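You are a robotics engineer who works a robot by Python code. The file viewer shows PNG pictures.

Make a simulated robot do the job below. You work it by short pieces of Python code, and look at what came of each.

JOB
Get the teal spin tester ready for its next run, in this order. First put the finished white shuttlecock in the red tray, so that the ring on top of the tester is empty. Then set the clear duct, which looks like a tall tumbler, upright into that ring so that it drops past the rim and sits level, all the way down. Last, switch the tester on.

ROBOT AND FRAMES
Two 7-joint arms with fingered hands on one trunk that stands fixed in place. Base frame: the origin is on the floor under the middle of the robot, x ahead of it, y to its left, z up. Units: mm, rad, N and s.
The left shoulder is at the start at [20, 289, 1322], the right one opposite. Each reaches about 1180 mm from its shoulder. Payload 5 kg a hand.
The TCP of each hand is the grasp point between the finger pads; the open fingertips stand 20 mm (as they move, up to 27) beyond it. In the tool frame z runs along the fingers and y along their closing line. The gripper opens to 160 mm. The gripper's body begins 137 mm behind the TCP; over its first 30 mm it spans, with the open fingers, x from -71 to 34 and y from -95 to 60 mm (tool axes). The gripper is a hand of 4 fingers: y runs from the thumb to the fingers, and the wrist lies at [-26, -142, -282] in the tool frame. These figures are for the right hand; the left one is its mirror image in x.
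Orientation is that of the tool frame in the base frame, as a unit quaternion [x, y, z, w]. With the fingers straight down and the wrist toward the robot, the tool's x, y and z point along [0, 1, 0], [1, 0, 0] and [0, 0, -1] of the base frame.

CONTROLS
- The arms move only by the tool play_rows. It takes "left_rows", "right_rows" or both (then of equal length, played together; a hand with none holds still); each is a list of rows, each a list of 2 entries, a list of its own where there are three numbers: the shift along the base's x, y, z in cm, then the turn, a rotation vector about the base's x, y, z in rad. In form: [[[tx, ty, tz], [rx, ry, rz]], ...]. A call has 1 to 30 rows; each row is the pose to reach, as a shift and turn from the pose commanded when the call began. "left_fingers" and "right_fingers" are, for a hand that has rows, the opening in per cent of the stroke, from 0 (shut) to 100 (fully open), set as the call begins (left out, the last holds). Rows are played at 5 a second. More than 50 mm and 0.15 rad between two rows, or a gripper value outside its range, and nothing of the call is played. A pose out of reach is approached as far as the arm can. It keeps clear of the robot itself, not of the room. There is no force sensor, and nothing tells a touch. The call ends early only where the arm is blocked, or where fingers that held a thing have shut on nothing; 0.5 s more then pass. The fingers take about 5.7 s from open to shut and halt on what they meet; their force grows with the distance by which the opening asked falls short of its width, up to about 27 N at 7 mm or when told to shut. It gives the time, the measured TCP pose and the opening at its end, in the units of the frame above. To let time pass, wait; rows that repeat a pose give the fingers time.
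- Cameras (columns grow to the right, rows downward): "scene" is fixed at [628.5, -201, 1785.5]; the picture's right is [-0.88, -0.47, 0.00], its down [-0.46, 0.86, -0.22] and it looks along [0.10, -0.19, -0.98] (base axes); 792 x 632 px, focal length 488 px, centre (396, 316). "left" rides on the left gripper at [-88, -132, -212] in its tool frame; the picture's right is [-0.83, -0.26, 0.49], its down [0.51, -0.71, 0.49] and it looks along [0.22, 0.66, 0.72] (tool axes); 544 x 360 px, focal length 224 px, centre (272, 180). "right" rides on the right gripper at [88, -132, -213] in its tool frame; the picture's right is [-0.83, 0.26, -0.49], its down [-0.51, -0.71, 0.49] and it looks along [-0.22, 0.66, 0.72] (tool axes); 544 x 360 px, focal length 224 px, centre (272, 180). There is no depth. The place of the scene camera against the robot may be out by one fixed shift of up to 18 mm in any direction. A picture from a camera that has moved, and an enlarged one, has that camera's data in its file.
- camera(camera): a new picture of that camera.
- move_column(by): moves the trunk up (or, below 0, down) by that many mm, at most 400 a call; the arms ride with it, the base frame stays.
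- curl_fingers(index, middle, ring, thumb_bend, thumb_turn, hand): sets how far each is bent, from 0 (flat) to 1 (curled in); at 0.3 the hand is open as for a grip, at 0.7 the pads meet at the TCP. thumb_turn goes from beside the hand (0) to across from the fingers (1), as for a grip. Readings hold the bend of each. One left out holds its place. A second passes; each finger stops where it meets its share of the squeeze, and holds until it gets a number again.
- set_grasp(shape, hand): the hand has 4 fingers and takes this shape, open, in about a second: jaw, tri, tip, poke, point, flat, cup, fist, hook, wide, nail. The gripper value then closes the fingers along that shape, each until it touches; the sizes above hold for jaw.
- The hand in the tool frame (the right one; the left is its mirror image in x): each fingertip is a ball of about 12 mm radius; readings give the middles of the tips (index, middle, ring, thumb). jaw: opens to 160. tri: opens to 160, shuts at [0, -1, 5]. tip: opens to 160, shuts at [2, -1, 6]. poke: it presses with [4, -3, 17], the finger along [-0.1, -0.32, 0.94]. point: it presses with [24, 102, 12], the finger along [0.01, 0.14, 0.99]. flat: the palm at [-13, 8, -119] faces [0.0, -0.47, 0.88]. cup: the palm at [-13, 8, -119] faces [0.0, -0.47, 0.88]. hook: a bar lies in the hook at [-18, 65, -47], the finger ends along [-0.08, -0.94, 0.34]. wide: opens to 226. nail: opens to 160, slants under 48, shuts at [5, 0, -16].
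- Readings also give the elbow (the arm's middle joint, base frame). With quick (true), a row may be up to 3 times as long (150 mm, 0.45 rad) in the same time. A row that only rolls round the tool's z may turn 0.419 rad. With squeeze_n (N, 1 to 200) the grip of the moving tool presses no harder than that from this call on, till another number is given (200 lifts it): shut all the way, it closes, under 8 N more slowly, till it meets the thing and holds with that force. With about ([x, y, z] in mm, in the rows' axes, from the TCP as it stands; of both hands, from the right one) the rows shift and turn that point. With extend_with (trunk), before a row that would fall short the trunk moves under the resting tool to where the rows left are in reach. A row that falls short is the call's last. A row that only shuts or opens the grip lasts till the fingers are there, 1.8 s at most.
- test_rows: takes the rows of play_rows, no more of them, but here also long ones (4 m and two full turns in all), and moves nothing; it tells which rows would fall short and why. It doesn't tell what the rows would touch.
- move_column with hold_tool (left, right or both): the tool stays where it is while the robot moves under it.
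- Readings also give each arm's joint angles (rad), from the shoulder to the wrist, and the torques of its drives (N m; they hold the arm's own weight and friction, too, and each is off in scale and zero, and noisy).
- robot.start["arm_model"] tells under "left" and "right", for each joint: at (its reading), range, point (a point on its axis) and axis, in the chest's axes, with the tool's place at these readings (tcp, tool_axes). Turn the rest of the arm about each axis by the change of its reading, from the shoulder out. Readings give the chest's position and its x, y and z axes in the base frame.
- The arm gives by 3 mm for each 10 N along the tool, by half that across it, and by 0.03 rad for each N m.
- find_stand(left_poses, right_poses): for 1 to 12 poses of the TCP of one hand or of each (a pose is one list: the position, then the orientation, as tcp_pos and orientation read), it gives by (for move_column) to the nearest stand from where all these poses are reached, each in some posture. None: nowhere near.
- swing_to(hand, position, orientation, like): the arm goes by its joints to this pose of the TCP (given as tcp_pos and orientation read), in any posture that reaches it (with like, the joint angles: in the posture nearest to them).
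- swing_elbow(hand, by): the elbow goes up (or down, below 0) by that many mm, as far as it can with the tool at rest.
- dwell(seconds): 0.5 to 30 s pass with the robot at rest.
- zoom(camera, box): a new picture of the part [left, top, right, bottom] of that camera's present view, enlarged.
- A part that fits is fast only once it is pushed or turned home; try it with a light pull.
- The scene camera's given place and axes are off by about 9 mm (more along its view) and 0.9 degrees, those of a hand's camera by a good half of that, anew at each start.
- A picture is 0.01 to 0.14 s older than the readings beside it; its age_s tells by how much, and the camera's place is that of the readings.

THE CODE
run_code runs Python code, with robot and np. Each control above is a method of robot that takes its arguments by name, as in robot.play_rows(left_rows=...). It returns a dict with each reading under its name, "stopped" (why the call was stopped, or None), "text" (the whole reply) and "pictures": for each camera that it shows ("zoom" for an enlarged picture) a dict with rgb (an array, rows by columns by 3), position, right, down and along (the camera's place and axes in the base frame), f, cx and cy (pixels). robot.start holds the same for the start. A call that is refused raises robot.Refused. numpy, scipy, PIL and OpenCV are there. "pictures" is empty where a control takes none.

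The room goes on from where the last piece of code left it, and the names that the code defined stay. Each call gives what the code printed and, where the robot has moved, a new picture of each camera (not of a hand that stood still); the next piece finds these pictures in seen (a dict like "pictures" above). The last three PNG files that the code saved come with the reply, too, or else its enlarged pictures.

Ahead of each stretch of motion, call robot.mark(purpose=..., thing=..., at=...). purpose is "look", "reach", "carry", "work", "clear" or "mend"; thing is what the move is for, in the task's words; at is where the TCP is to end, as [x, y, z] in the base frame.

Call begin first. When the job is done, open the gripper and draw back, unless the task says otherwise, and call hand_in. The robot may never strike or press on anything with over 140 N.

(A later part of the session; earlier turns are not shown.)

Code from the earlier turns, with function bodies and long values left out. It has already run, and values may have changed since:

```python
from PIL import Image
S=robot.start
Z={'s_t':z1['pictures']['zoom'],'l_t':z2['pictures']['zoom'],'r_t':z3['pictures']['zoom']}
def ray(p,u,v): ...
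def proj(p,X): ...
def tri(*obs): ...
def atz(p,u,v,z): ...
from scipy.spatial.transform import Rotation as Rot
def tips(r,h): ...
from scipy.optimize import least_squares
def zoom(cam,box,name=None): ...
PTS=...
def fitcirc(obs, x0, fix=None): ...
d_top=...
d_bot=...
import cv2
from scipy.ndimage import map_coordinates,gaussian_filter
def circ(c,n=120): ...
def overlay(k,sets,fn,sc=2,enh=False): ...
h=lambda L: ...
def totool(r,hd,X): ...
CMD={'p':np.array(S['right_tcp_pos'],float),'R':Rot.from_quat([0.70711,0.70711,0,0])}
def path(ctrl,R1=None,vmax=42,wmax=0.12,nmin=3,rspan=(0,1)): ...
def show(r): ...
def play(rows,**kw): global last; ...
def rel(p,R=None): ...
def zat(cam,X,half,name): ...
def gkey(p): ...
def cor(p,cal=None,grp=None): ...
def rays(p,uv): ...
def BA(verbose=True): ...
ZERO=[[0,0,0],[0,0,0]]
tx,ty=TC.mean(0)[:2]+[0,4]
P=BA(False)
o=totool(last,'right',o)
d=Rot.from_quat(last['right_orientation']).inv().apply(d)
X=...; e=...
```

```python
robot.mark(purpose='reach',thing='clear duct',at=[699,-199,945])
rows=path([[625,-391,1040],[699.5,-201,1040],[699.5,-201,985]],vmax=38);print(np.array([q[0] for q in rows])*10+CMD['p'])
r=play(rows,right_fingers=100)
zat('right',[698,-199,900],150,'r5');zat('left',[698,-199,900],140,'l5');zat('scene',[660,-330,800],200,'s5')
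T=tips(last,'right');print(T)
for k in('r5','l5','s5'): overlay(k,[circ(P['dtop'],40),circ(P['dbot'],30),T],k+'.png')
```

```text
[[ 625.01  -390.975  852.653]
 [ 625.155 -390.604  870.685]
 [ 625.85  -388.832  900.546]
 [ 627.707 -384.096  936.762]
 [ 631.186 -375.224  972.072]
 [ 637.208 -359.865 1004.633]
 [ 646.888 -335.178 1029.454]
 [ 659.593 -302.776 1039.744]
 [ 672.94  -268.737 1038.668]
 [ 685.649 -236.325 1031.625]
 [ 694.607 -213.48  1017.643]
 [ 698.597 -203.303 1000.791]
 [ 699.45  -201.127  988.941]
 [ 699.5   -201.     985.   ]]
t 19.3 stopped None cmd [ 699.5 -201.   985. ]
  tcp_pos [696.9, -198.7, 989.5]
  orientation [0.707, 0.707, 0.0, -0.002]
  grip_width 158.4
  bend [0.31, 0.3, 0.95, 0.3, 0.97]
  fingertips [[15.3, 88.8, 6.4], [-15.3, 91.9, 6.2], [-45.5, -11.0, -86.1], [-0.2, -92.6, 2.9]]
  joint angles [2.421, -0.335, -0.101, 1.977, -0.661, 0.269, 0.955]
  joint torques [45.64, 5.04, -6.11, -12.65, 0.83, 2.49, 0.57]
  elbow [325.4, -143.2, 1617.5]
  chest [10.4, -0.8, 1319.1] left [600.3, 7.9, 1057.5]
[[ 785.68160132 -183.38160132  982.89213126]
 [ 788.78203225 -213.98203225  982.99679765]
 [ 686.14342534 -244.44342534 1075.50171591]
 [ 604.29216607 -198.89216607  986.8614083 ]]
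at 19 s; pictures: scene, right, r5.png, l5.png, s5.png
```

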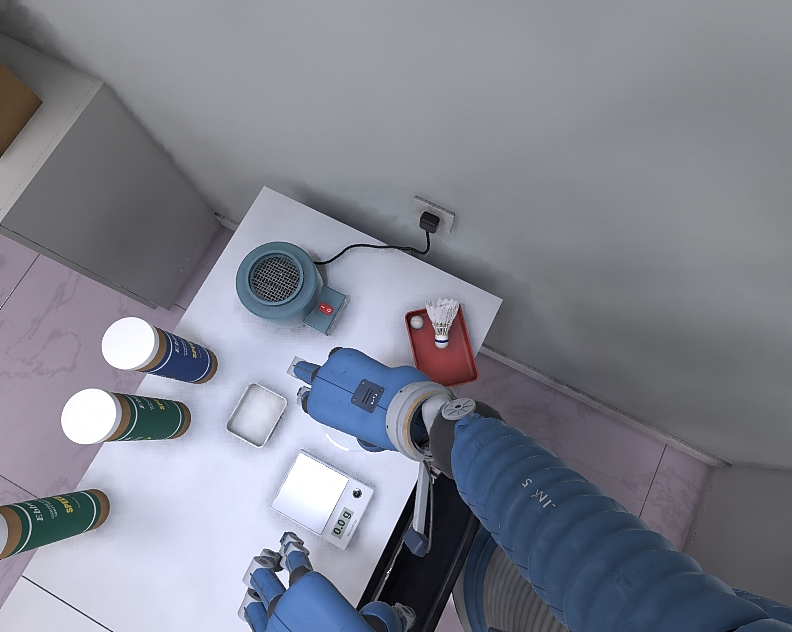

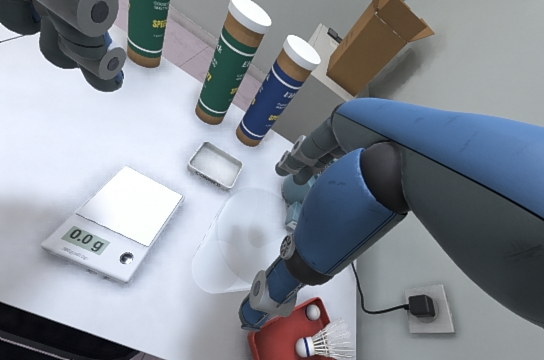

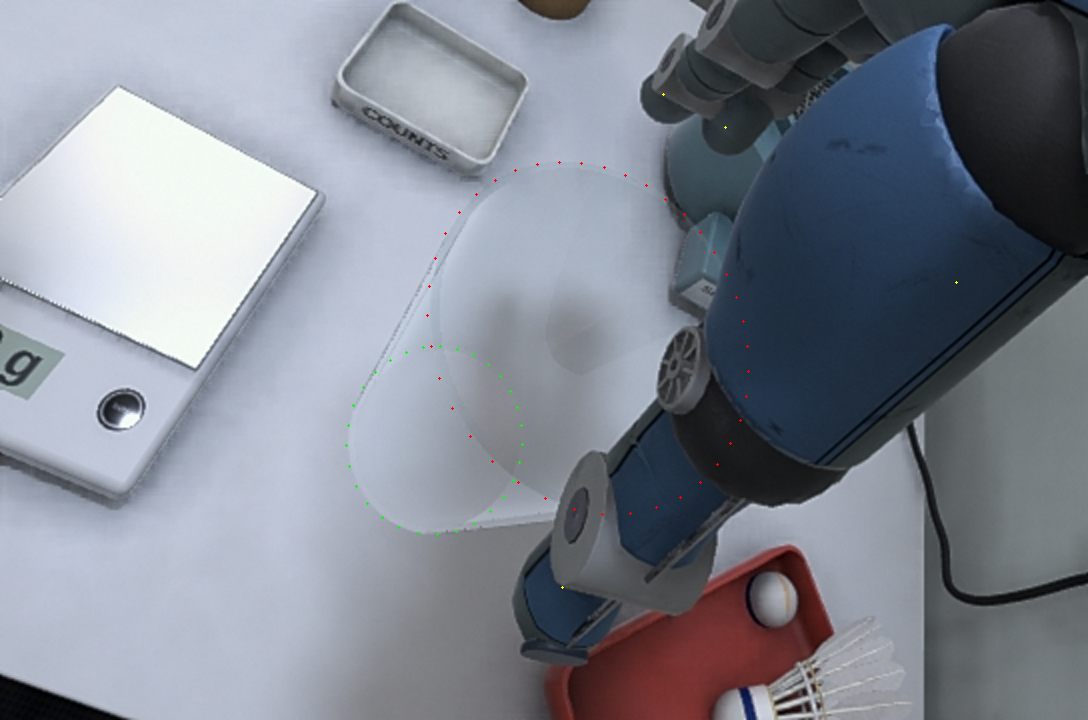

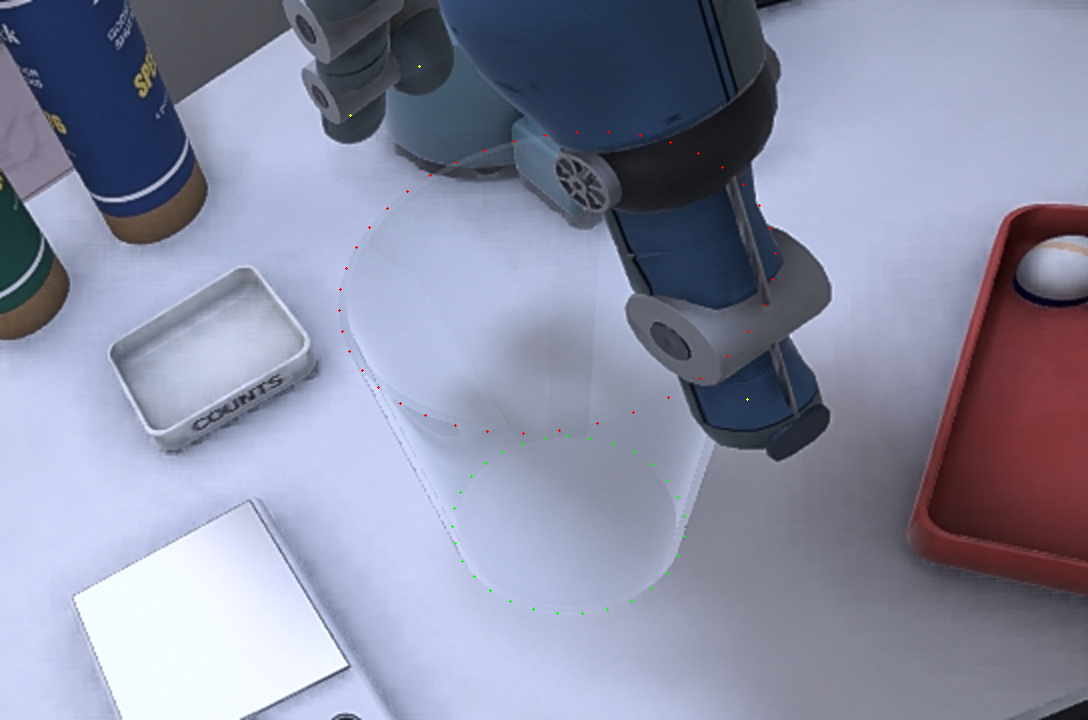

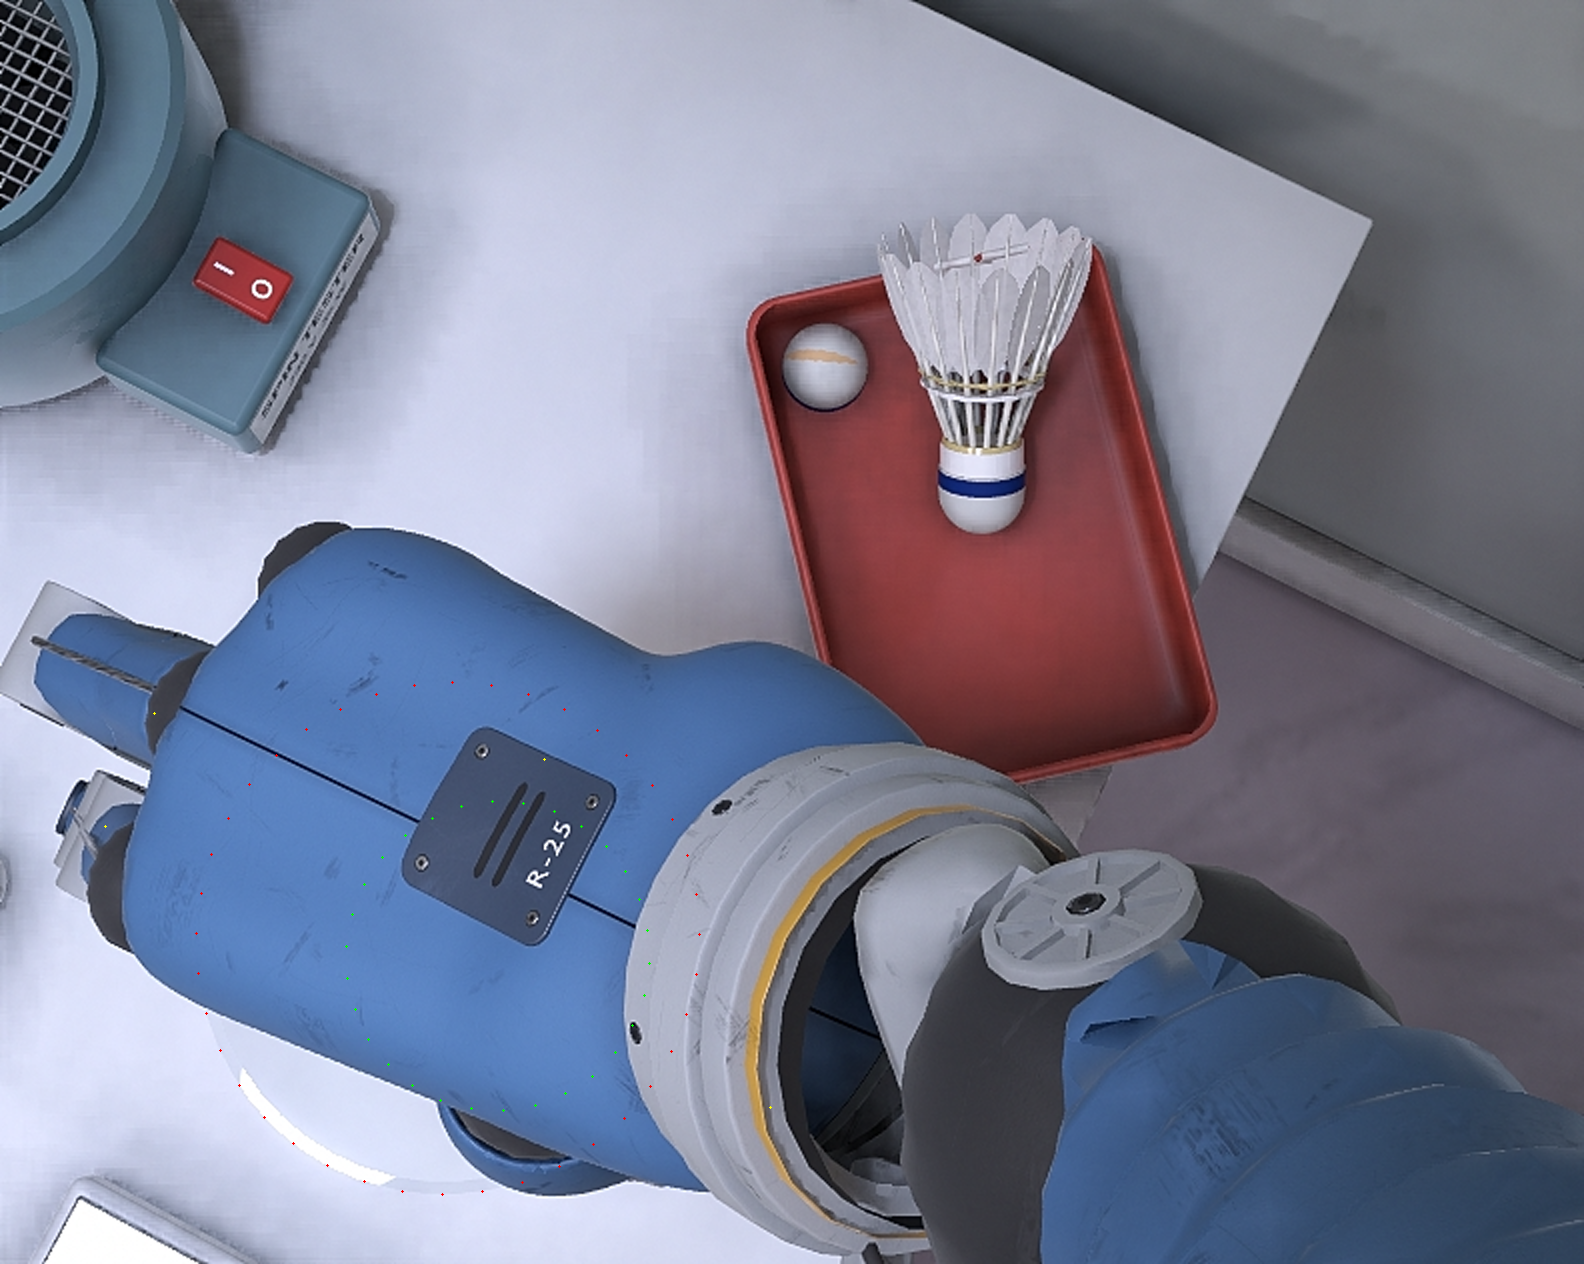

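```python
zoom('right',[280,300,370,360],'r5y');zoom('scene',[405,290,485,354],'s5y')
```

```text
at 19 s; pictures: 083_zoom.png, 084_zoom.png
```

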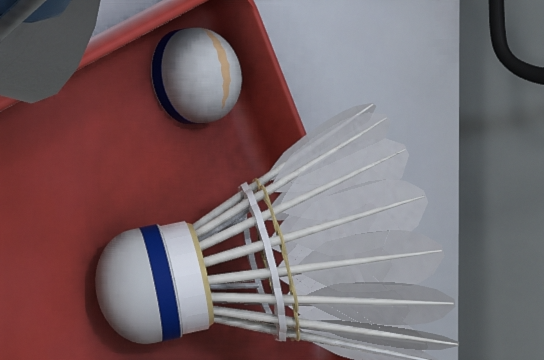

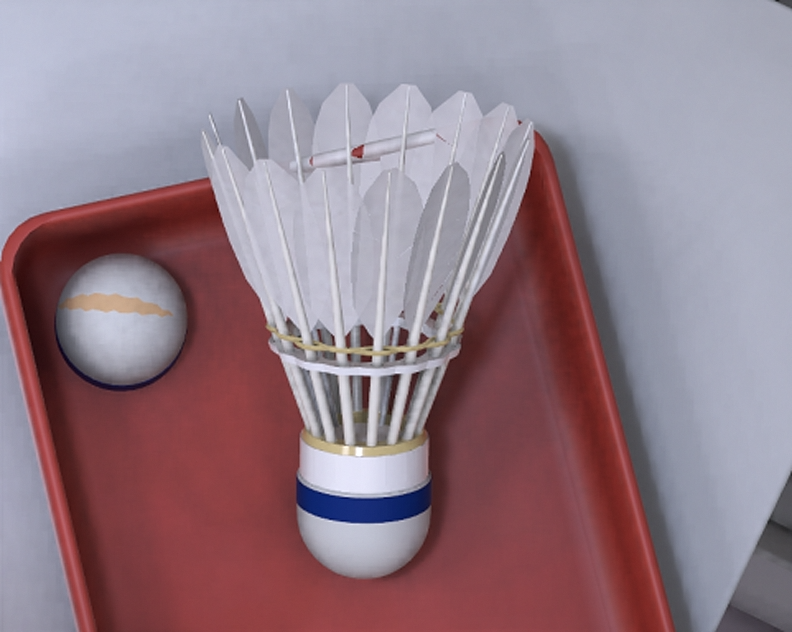

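```python
print(Z['r5']['position']+[131.4,-88.3,-212.9])
robot.mark(purpose='reach',thing='clear duct',at=[699,-199,946])
r=play(path([[701,-201,943]],vmax=16))
r=play([ZERO],right_fingers=0,squeeze_n=14)
zat('right',[698,-199,900],130,'r6');zat('left',[698,-199,900],130,'l6')
T=tips(last,'right');print(T)
for k in('r6','l6'): overlay(k,[circ(P['dtop'],40),circ(P['dbot'],30),T],k+'.png')
```

```text
[ 697.7 -201.6  989.5]
t 20.5 stopped None cmd [ 701. -201.  943.]
  tcp_pos [698.6, -199.4, 946.1]
  orientation [0.708, 0.706, 0.0, -0.003]
  grip_width 158.4
  bend [0.31, 0.3, 0.95, 0.3, 0.97]
  fingertips [[15.3, 88.8, 6.4], [-15.3, 91.9, 6.2], [-45.5, -11.0, -86.1], [-0.2, -92.6, 2.9]]
  joint angles [2.332, -0.316, -0.093, 1.955, -0.438, 0.304, 0.728]
  joint torques [45.95, 4.47, -5.02, -11.25, 0.61, 2.92, 0.56]
  elbow [351.9, -154.7, 1592.7]
  chest [10.9, -1.0, 1319.4] left [600.8, 7.6, 1057.8]
t 22.7 stopped None cmd [ 701. -201.  943.]
  tcp_pos [698.7, -199.8, 944.9]
  orientation [0.708, 0.706, 0.0, -0.002]
  grip_width 127.0
  bend [0.34, 0.38, 1.0, 0.41, 0.98]
  fingertips [[14.9, 82.0, 7.3], [-16.0, 76.7, 5.8], [-45.2, -8.6, -98.2], [1.3, -71.7, 5.1]]
  joint angles [2.33, -0.321, -0.096, 1.957, -0.435, 0.309, 0.728]
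  joint torques [46.5, 4.4, -5.24, -11.3, 0.82, 3.11, 0.61]
  elbow [350.6, -150.6, 1590.4]
  chest [10.7, -0.8, 1319.2] left [600.6, 7.8, 1057.6]
[[ 780.7209318  -185.11107608  937.40985572]
 [ 775.33767675 -216.00010643  938.83757032]
 [ 690.24942343 -245.25352944 1042.99589398]
 [ 626.9898498  -198.28302217  940.00682762]]
at 23 s; pictures: scene, right, r6.png, l6.png
```

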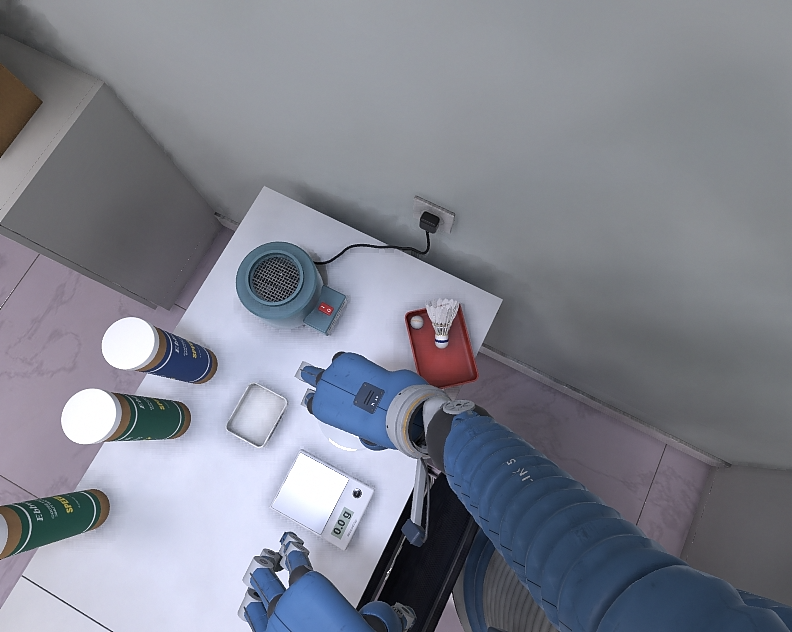

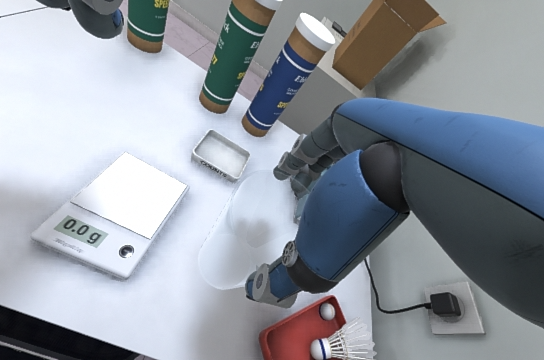

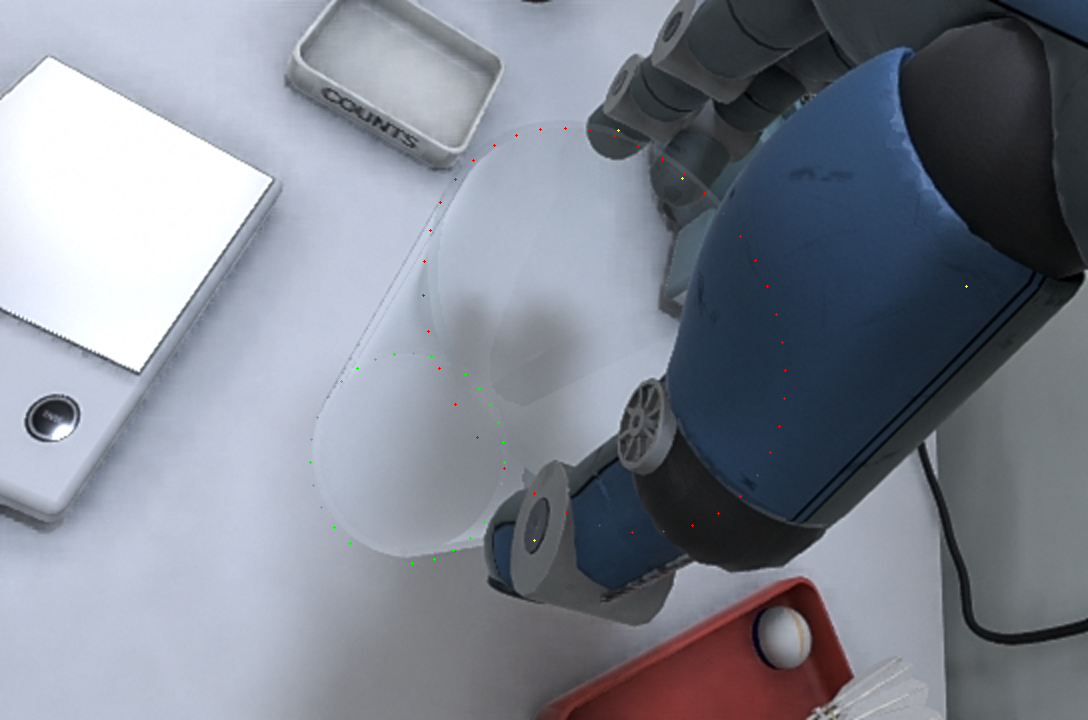

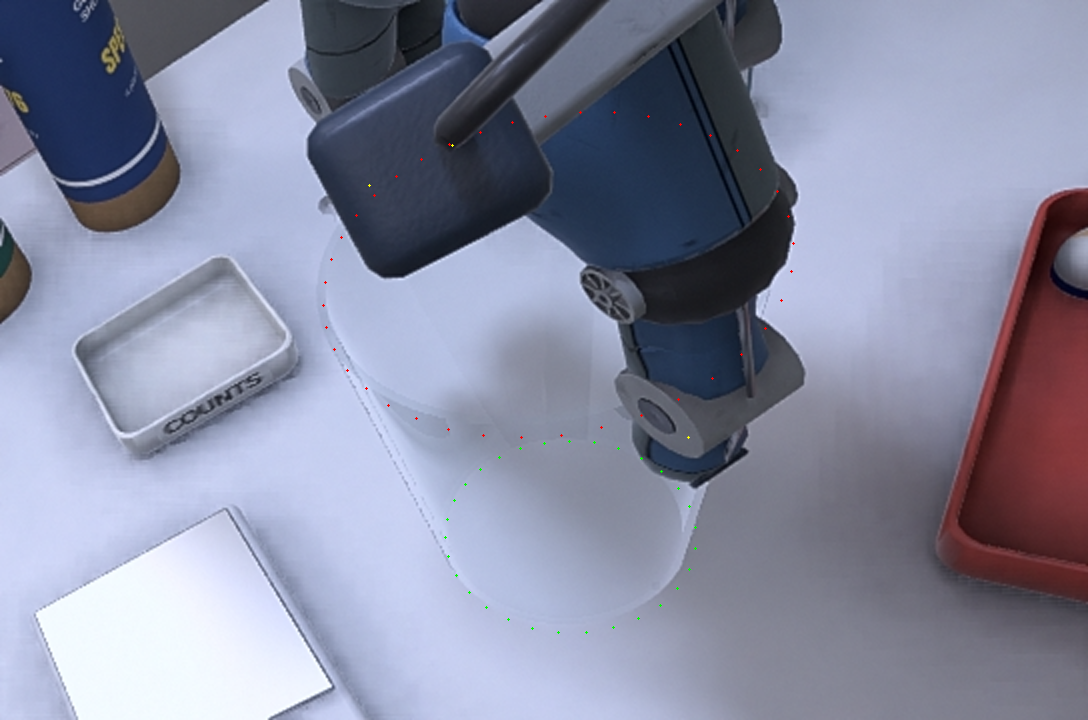

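```python
zoom('right',[250,135,340,195],'r6f');zoom('right',[220,245,310,305],'r6t');zoom('scene',[285,345,385,455],'s6f')
q=robot.camera(camera='left');print(q['text']);print(q.keys())
```

```text
taken
dict_keys(['stopped', 'text', 'taken', 'pictures'])
at 23 s; pictures: 092_zoom.png, 093_zoom.png, 094_zoom.png
```

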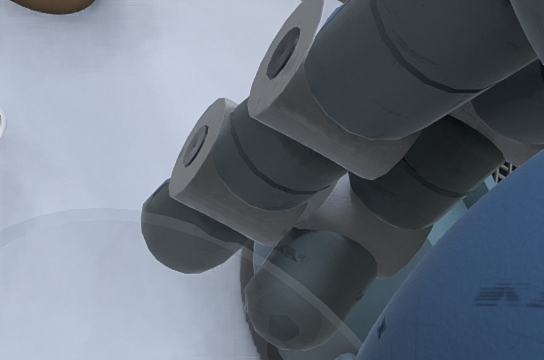

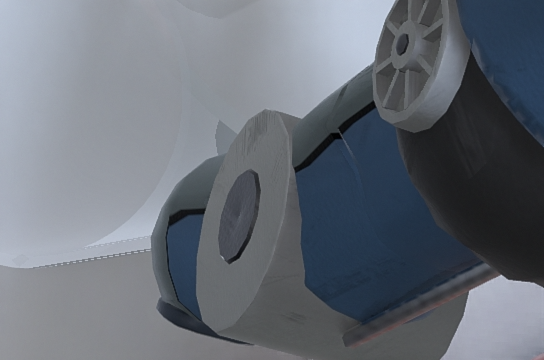

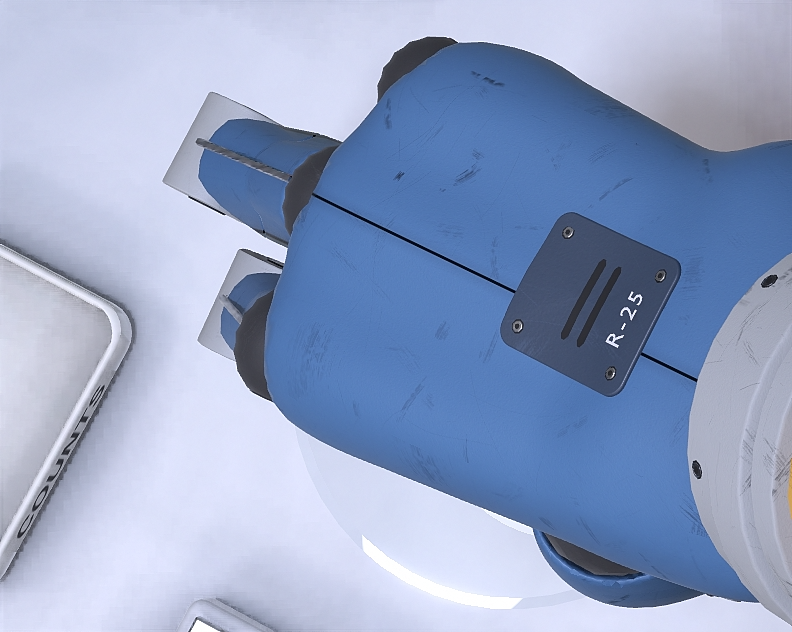

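```python
robot.mark(purpose='carry',thing='clear duct',at=[966,-350,1056])
r=play(path([[701,-201,975]],vmax=14))
zat('right',[700,-199,890],120,'r7');zat('left',[700,-199,890],130,'l7')
dz=Z['r7']['position'][2]-Z['r6']['position'][2];print(Z['r7']['position']-Z['r6']['position'])
for k in('r7','l7'): overlay(k,[circ(P['dtop']+[3,0,dz,0],40),circ(P['dbot']+[3,0,dz,0],30)],k+'.png',enh=True)
```

```text
t 24.0 stopped None cmd [ 701. -201.  975.]
  tcp_pos [698.7, -198.7, 977.3]
  orientation [0.708, 0.706, -0.001, -0.002]
  grip_width 128.5
  bend [0.34, 0.38, 1.0, 0.41, 0.99]
  fingertips [[14.9, 82.0, 7.3], [-16.0, 76.7, 5.8], [-45.1, -6.9, -103.3], [1.3, -71.7, 5.1]]
  joint angles [2.4, -0.284, -0.061, 1.967, -0.463, 0.248, 0.723]
  joint torques [47.35, 5.38, -4.16, -13.57, 0.58, 3.13, 0.5]
  elbow [335.4, -163.9, 1614.8]
  chest [10.7, -0.9, 1319.2] left [600.8, 7.7, 1057.6]
[ 1.3  1.4 30.8]
at 24 s; pictures: scene, right, r7.png, l7.png
```

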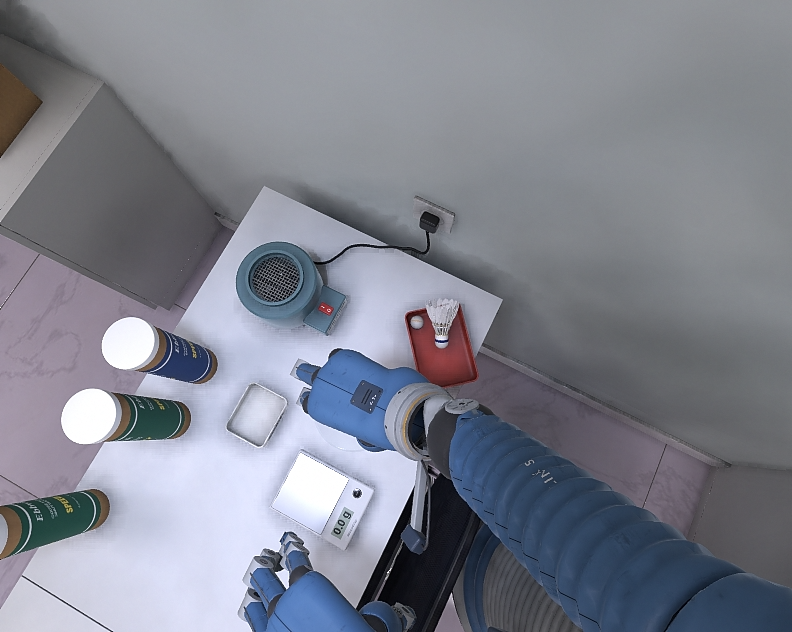

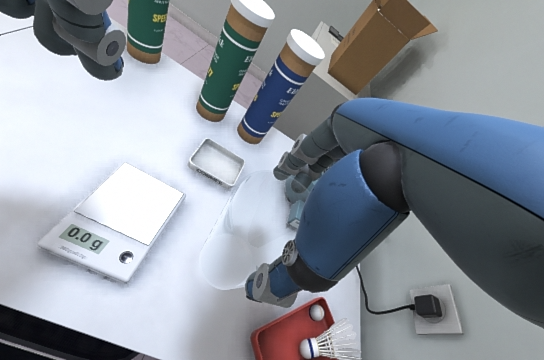

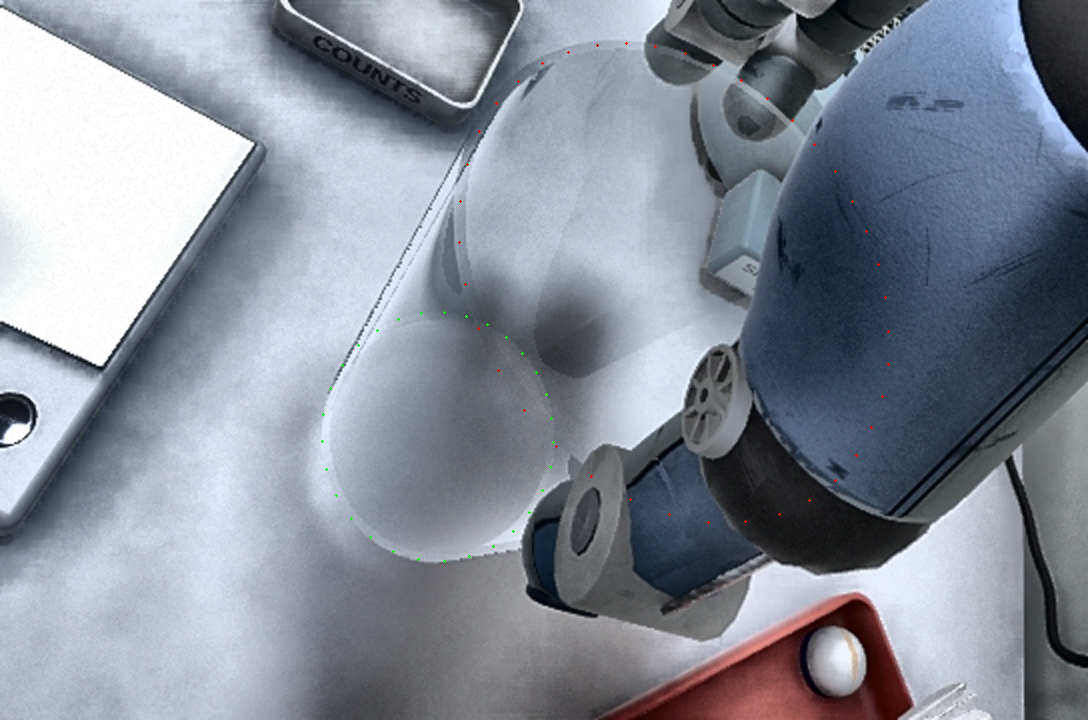

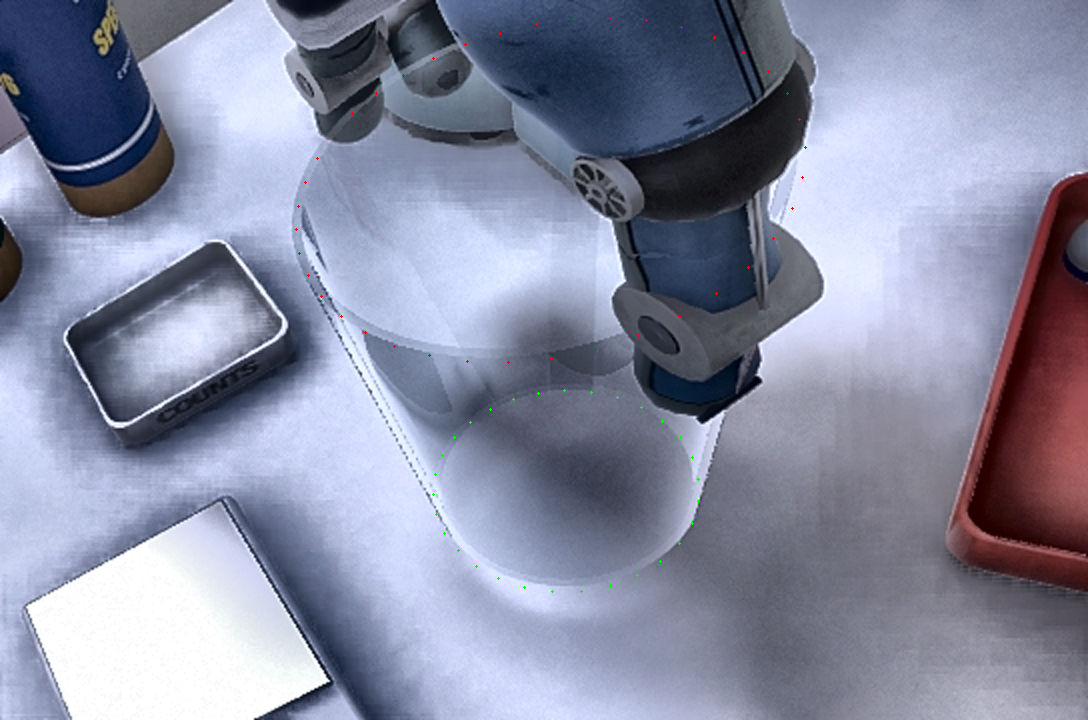

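```python
rows=path([[705,-203,1120],[965.5,-350.3,1120],[965.5,-350.3,1078]],vmax=32);print(np.array([q[0] for q in rows])*10+CMD['p'])
r=play(rows)
zat('right',[969,-349,890],65,'r8');zat('left',[969,-349,890],50,'l8');zat('scene',[969,-349,890],65,'s8');zat('left',[969,-349,990],125,'l8b');zat('right',[969,-349,1030],110,'r8b')
dd=Z['r8']['position']-Z['r6']['position'];print(dd)
cb=P['dbot']+[3+dd[0],dd[1],dd[2],0];ct=P['dtop']+[3+dd[0],dd[1],dd[2],0];print(cb,ct,P['ringin'])
for k in('r8','l8','s8'): overlay(k,[circ(cb,40),circ(P['ringin'],30)],k+'.png')
```

```text
[[ 701.139 -201.071  979.082]
 [ 701.858 -201.456  990.954]
 [ 704.211 -202.752 1010.48 ]
 [ 710.436 -206.224 1037.025]
 [ 722.488 -212.989 1064.635]
 [ 740.381 -223.065 1087.658]
 [ 763.061 -235.859 1104.224]
 [ 788.499 -250.225 1114.282]
 [ 815.097 -265.256 1119.06 ]
 [ 842.017 -280.477 1119.971]
 [ 868.95  -295.706 1119.188]
 [ 895.82  -310.899 1116.97 ]
 [ 921.053 -325.167 1112.737]
 [ 941.241 -336.583 1106.429]
 [ 955.66  -344.736 1097.914]
 [ 963.348 -349.083 1088.103]
 [ 965.375 -350.229 1080.561]
 [ 965.5   -350.3   1078.   ]]
t 28.0 stopped None cmd [ 965.5 -350.3 1078. ]
  tcp_pos [964.3, -349.6, 1077.9]
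  orientation [0.707, 0.707, 0.003, -0.002]
  grip_width 127.3
  bend [0.34, 0.38, 1.0, 0.41, 0.99]
  fingertips [[14.9, 82.0, 7.3], [-16.0, 76.7, 5.8], [-45.3, -6.5, -102.6], [0.1, -71.8, 5.1]]
  joint angles [2.066, 0.283, 0.34, 0.963, -0.602, -0.527, 0.206]
  joint torques [63.73, -5.28, 11.28, -21.91, -0.3, 4.01, 0.62]
  elbow [415.2, -405.4, 1500.2]
  chest [12.1, -1.1, 1320.4] left [600.0, 8.9, 1058.7]
[ 264.7 -151.4  132.8]
[ 966.0158785  -350.52288124  893.0043563    48.78590301] [ 966.02951784 -350.61993821 1085.68561095   65.73499469] [ 968.74368824 -348.92760831  882.90989498   50.46475393]
at 28 s; pictures: scene, right, r8.png, l8.png, s8.png
```

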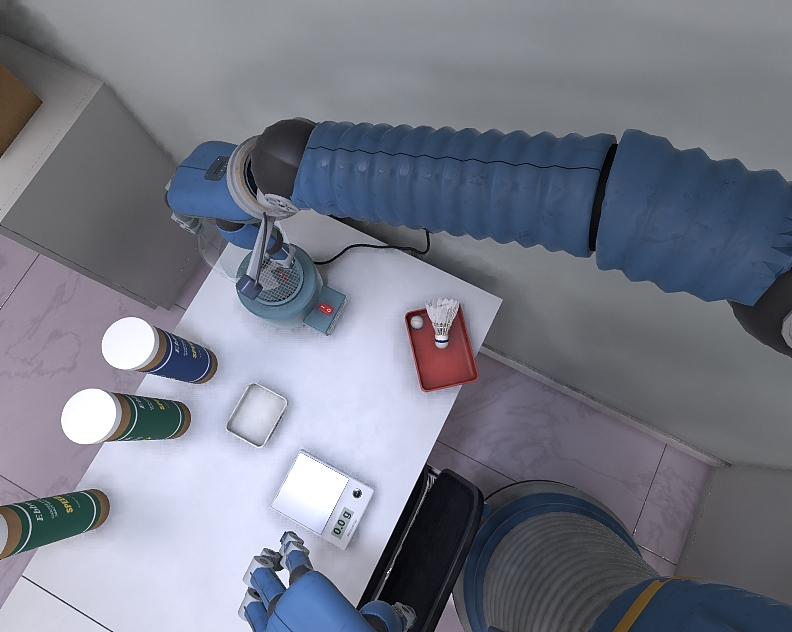

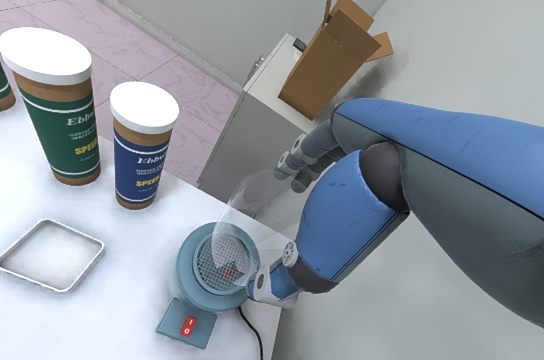

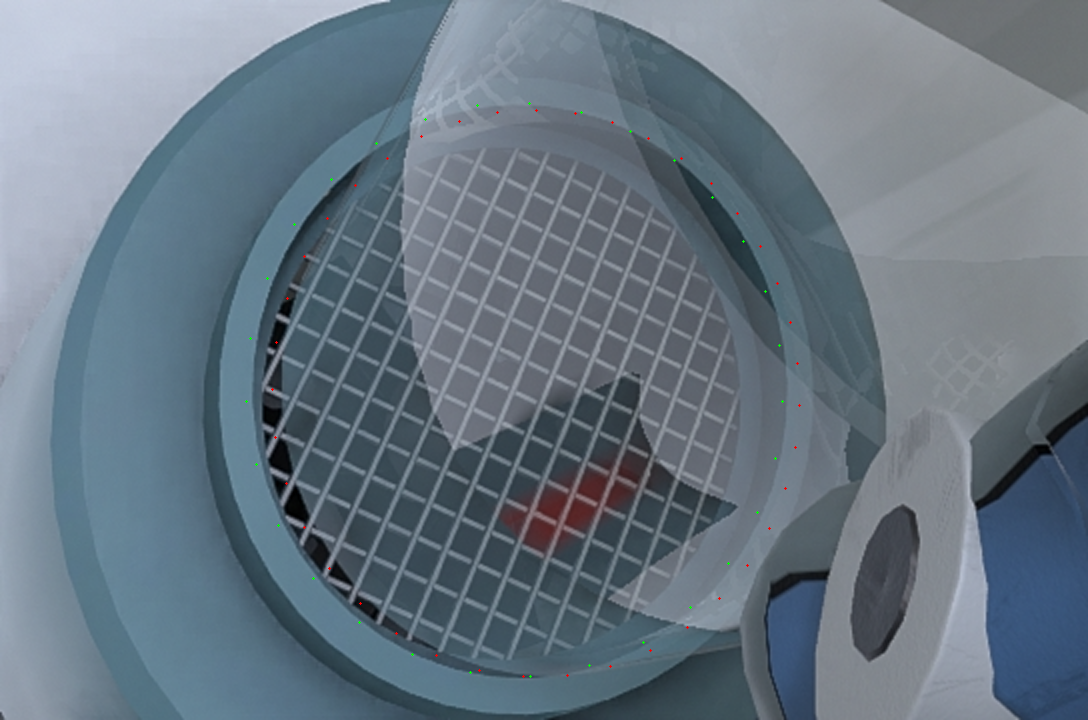

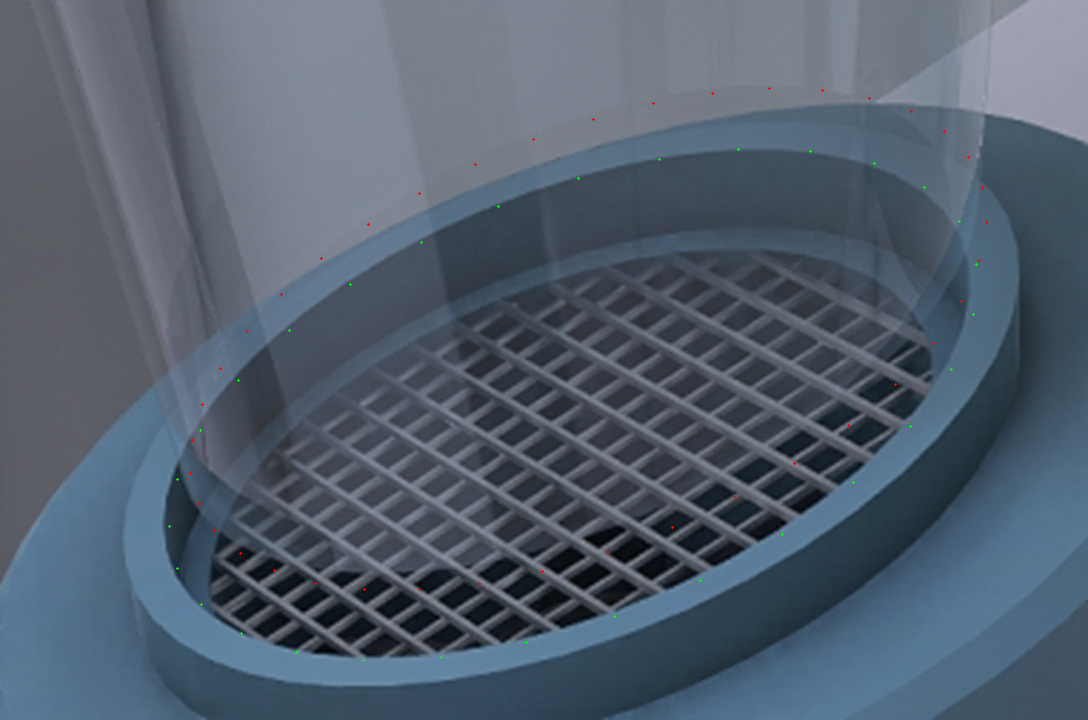

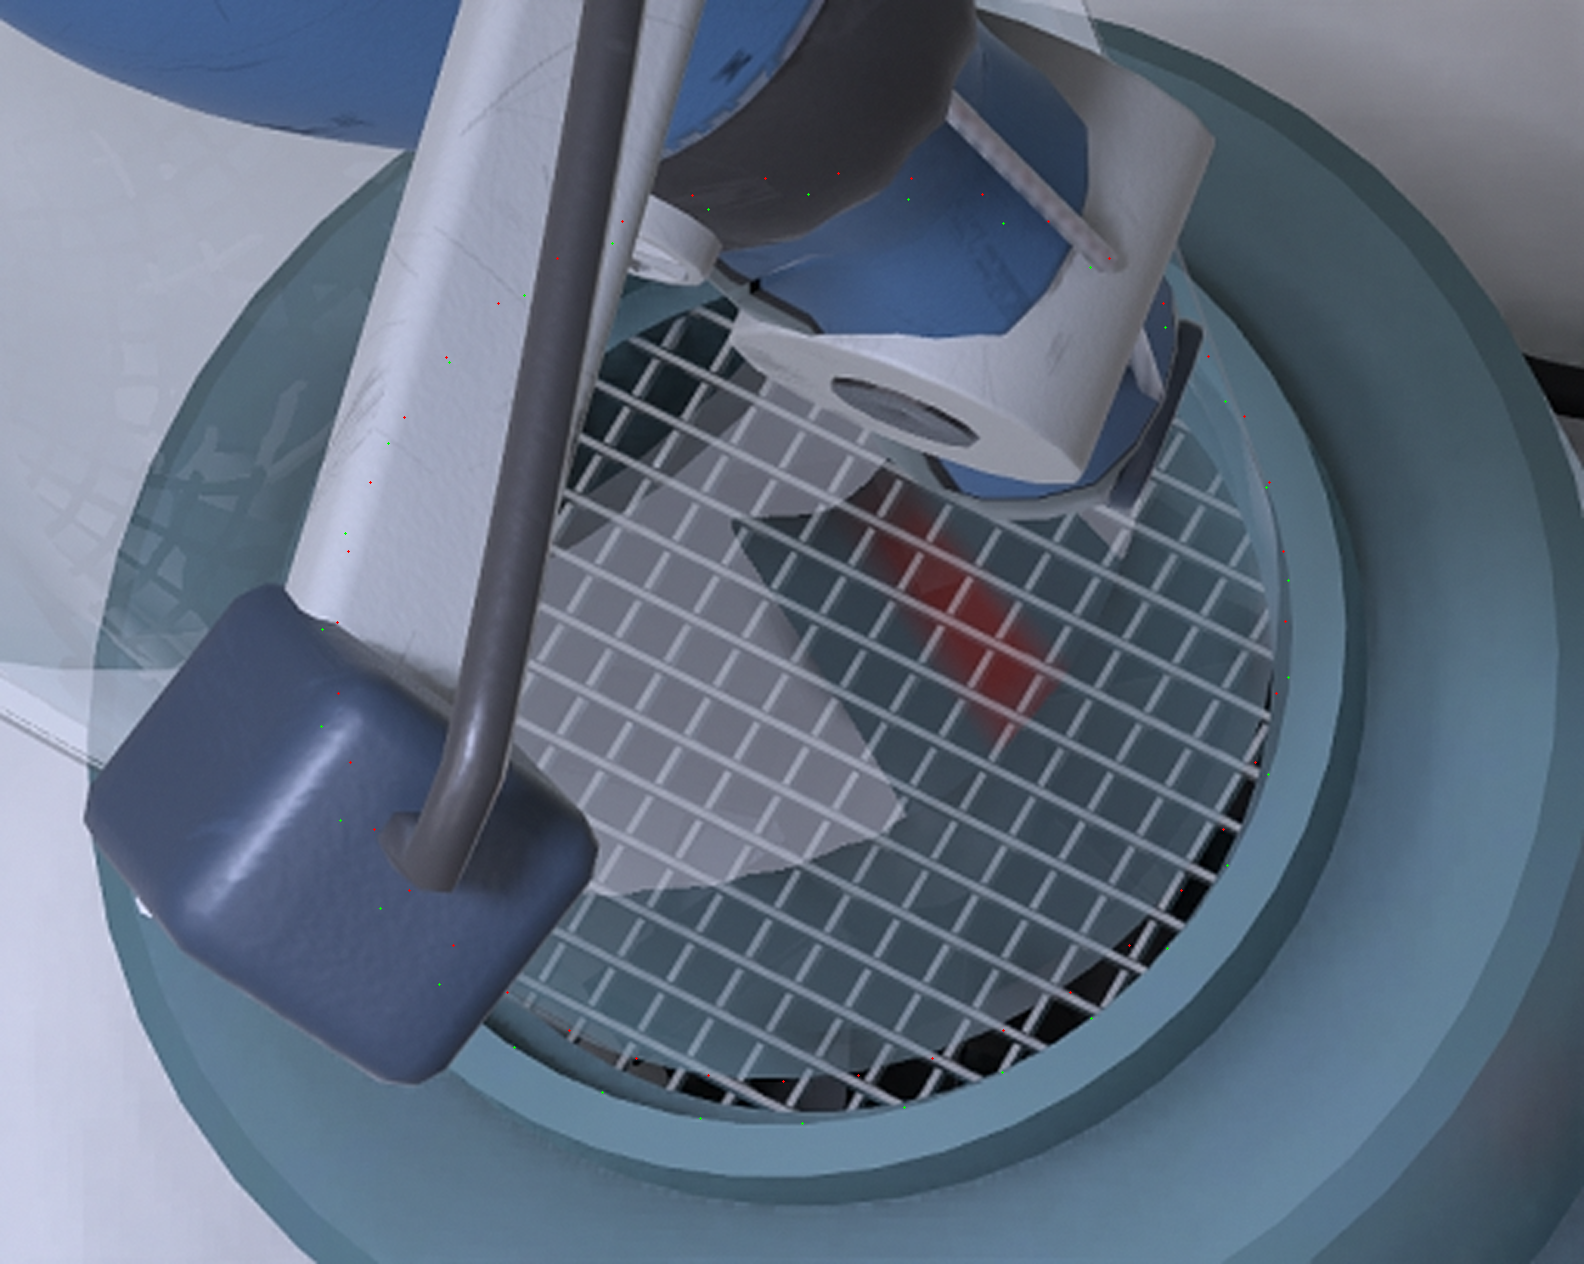

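```python
def relfit(RI,DB,x0,rfix=None):
    ks=list(RI);q=P['ringin']
    def f(x):
        r=[]
        for i,k in enumerate(ks):
            p=cor(Z[k]);o=x[4+2*i:6+2*i]
            for pts,c in((RI[k],q),(DB.get(k,[]),x[:4])):
                if not len(pts): continue
                C=proj(p,circ(c,1440))+o;d=np.linalg.norm(c[:3]-p['position'])
                for uv in pts:
                    j=np.argmin(np.linalg.norm(C-uv,axis=1));t=C[(j+1)%1440]-C[j-1];t/=np.linalg.norm(t)
                    e=np.array(uv)-C[j];r.append((t[0]*e[1]-t[1]*e[0])*d/p['f'])
        if rfix: r.append((x[3]-rfix)*10)
        return np.array(r)
    s=least_squares(f,np.r_[x0,np.zeros(2*len(ks))],diff_step=None)
    sd=np.sqrt(np.diag(np.linalg.inv(s.jac.T@s.jac)))*s.fun.std()
    print('fit',s.x[:4].round(2),'rel',(s.x[:4]-q).round(2),'sd',sd[:4].round(2),'off',s.x[4:].round(1),'rms',s.fun.std().round(2));return s.x
RI={'r8':h([(254,400),(275,290),(330,194),(285,525),(350,607),(430,657),(520,675),(786,400),(750,243),(680,162),(520,105)]),
'l8':h([(163,520),(200,605),(363,657),(615,613),(853,481),(974,285),(924,188),(770,148),(578,177),(350,283)]),
's8':h([(802,1123),(602,1092),(1002,1073),(1167,948),(1268,774),(1292,630),(514,1045)])}
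DB={'r8':h([(282,400),(290,470),(315,535),(350,585),(400,626),(810,400)]),
'l8':h([(186,470),(240,537),(300,561),(390,571),(480,561),(560,540),(650,511),(760,453),(850,388),(920,318),(981,200),(770,86)]),
's8':h([(770,1079),(660,1066),(890,1064),(1000,1025),(1100,961),(1180,878),(1240,780),(1275,670)])}
x=relfit(RI,DB,cb)
overlay('l8b',[circ(x[:4],40),circ(ct,40)],'a.png',enh=True);overlay('r8b',[circ(x[:4],40),circ(ct,40)],'b.png',enh=True);overlay('l8',[circ(x[:4],40)],'c.png',enh=True)
```

```text
fit [ 964.74 -349.34  896.89   48.02] rel [-4.   -0.41 13.98 -2.45] sd [0.33 0.23 0.35 0.17] off [ 4.   0.6 -2.1 -0.5  0.2 -0.6] rms 0.5
at 28 s; pictures: a.png, b.png, c.png
```

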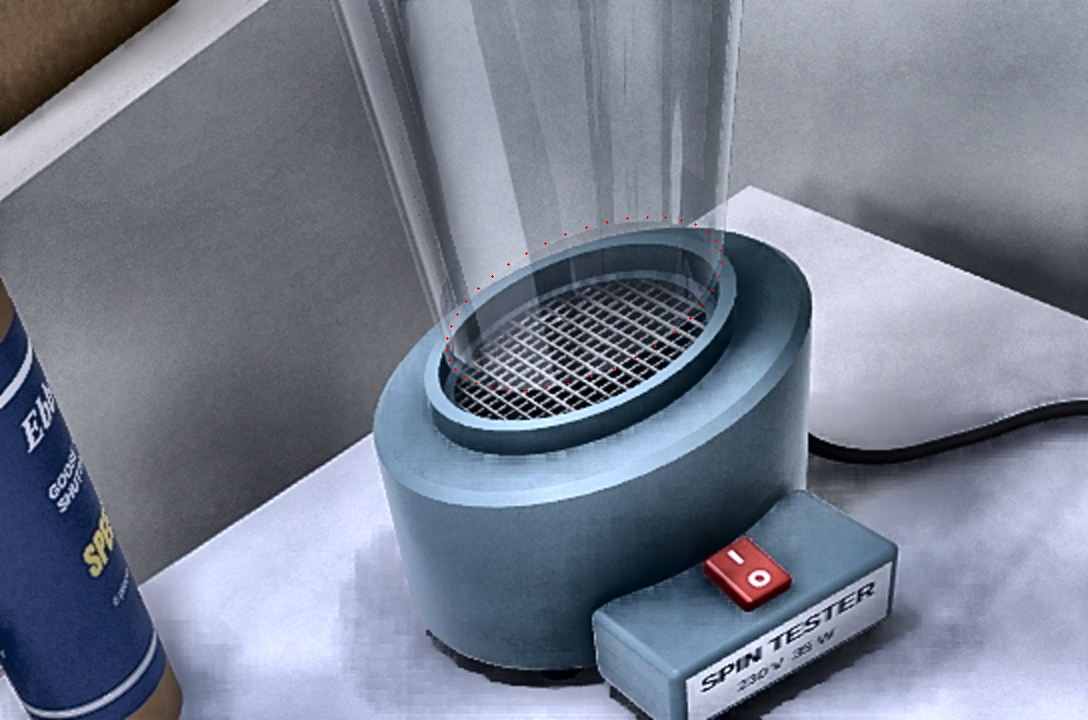

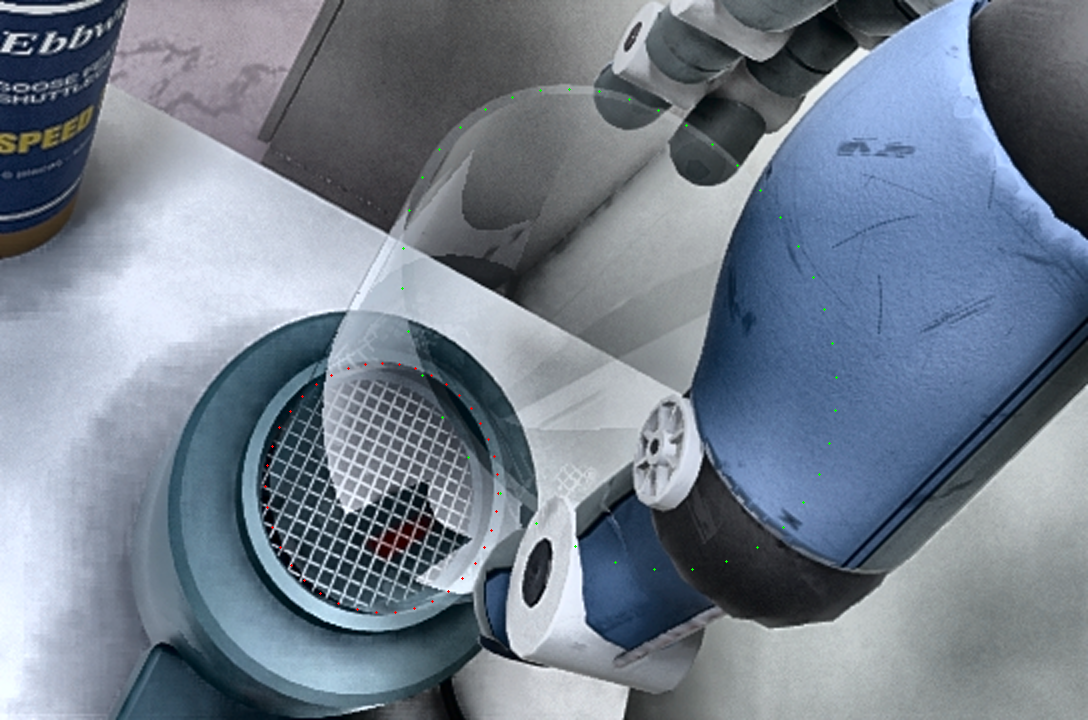

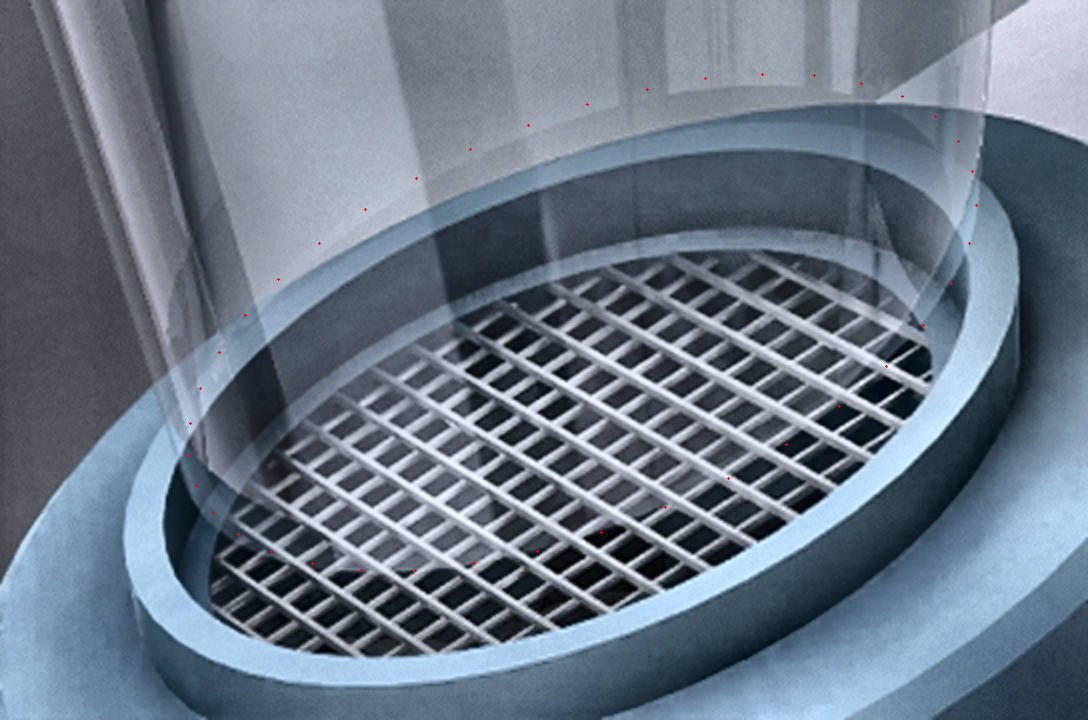

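```python
def polar(k,c,rr=np.arange(-6,6.01,0.1),n=720,off=(0,0)):
    p=cor(Z[k]);im=Z[k]['rgb'].astype(float);out=[]
    for d in rr:
        uv=proj(p,circ(np.array(c)+[0,0,0,d],n))+off-0.5
        out.append(np.stack([map_coordinates(im[...,j],[uv[:,1],uv[:,0]],order=1) for j in range(3)],1))
    return np.array(out)
def strips(items,fn):
    L=[]
    for k,c in items:
        s=polar(k,c,n=1440);s=np.clip((s/255)**0.7*330-30,0,255).astype(np.uint8);s=cv2.resize(s,(1440,240)).copy()
        for j in range(0,1440,40):
            for m in range(-5,6): cv2.circle(s,(j,120+20*m),1,(255,0,0) if m==0 else (255,255,0),-1)
        L+= [s,np.zeros((6,1440,3),np.uint8)]
    Image.fromarray(np.vstack(L)).save(fn)
c0=np.array([966,-349.5,895,48.5])
strips([(k,c0) for k in('r8','l8','s8')],'a.png');strips([(k,P['ringin']) for k in('r8','l8','s8')],'b.png')
```

```text
at 28 s; pictures: a.png, b.png
```

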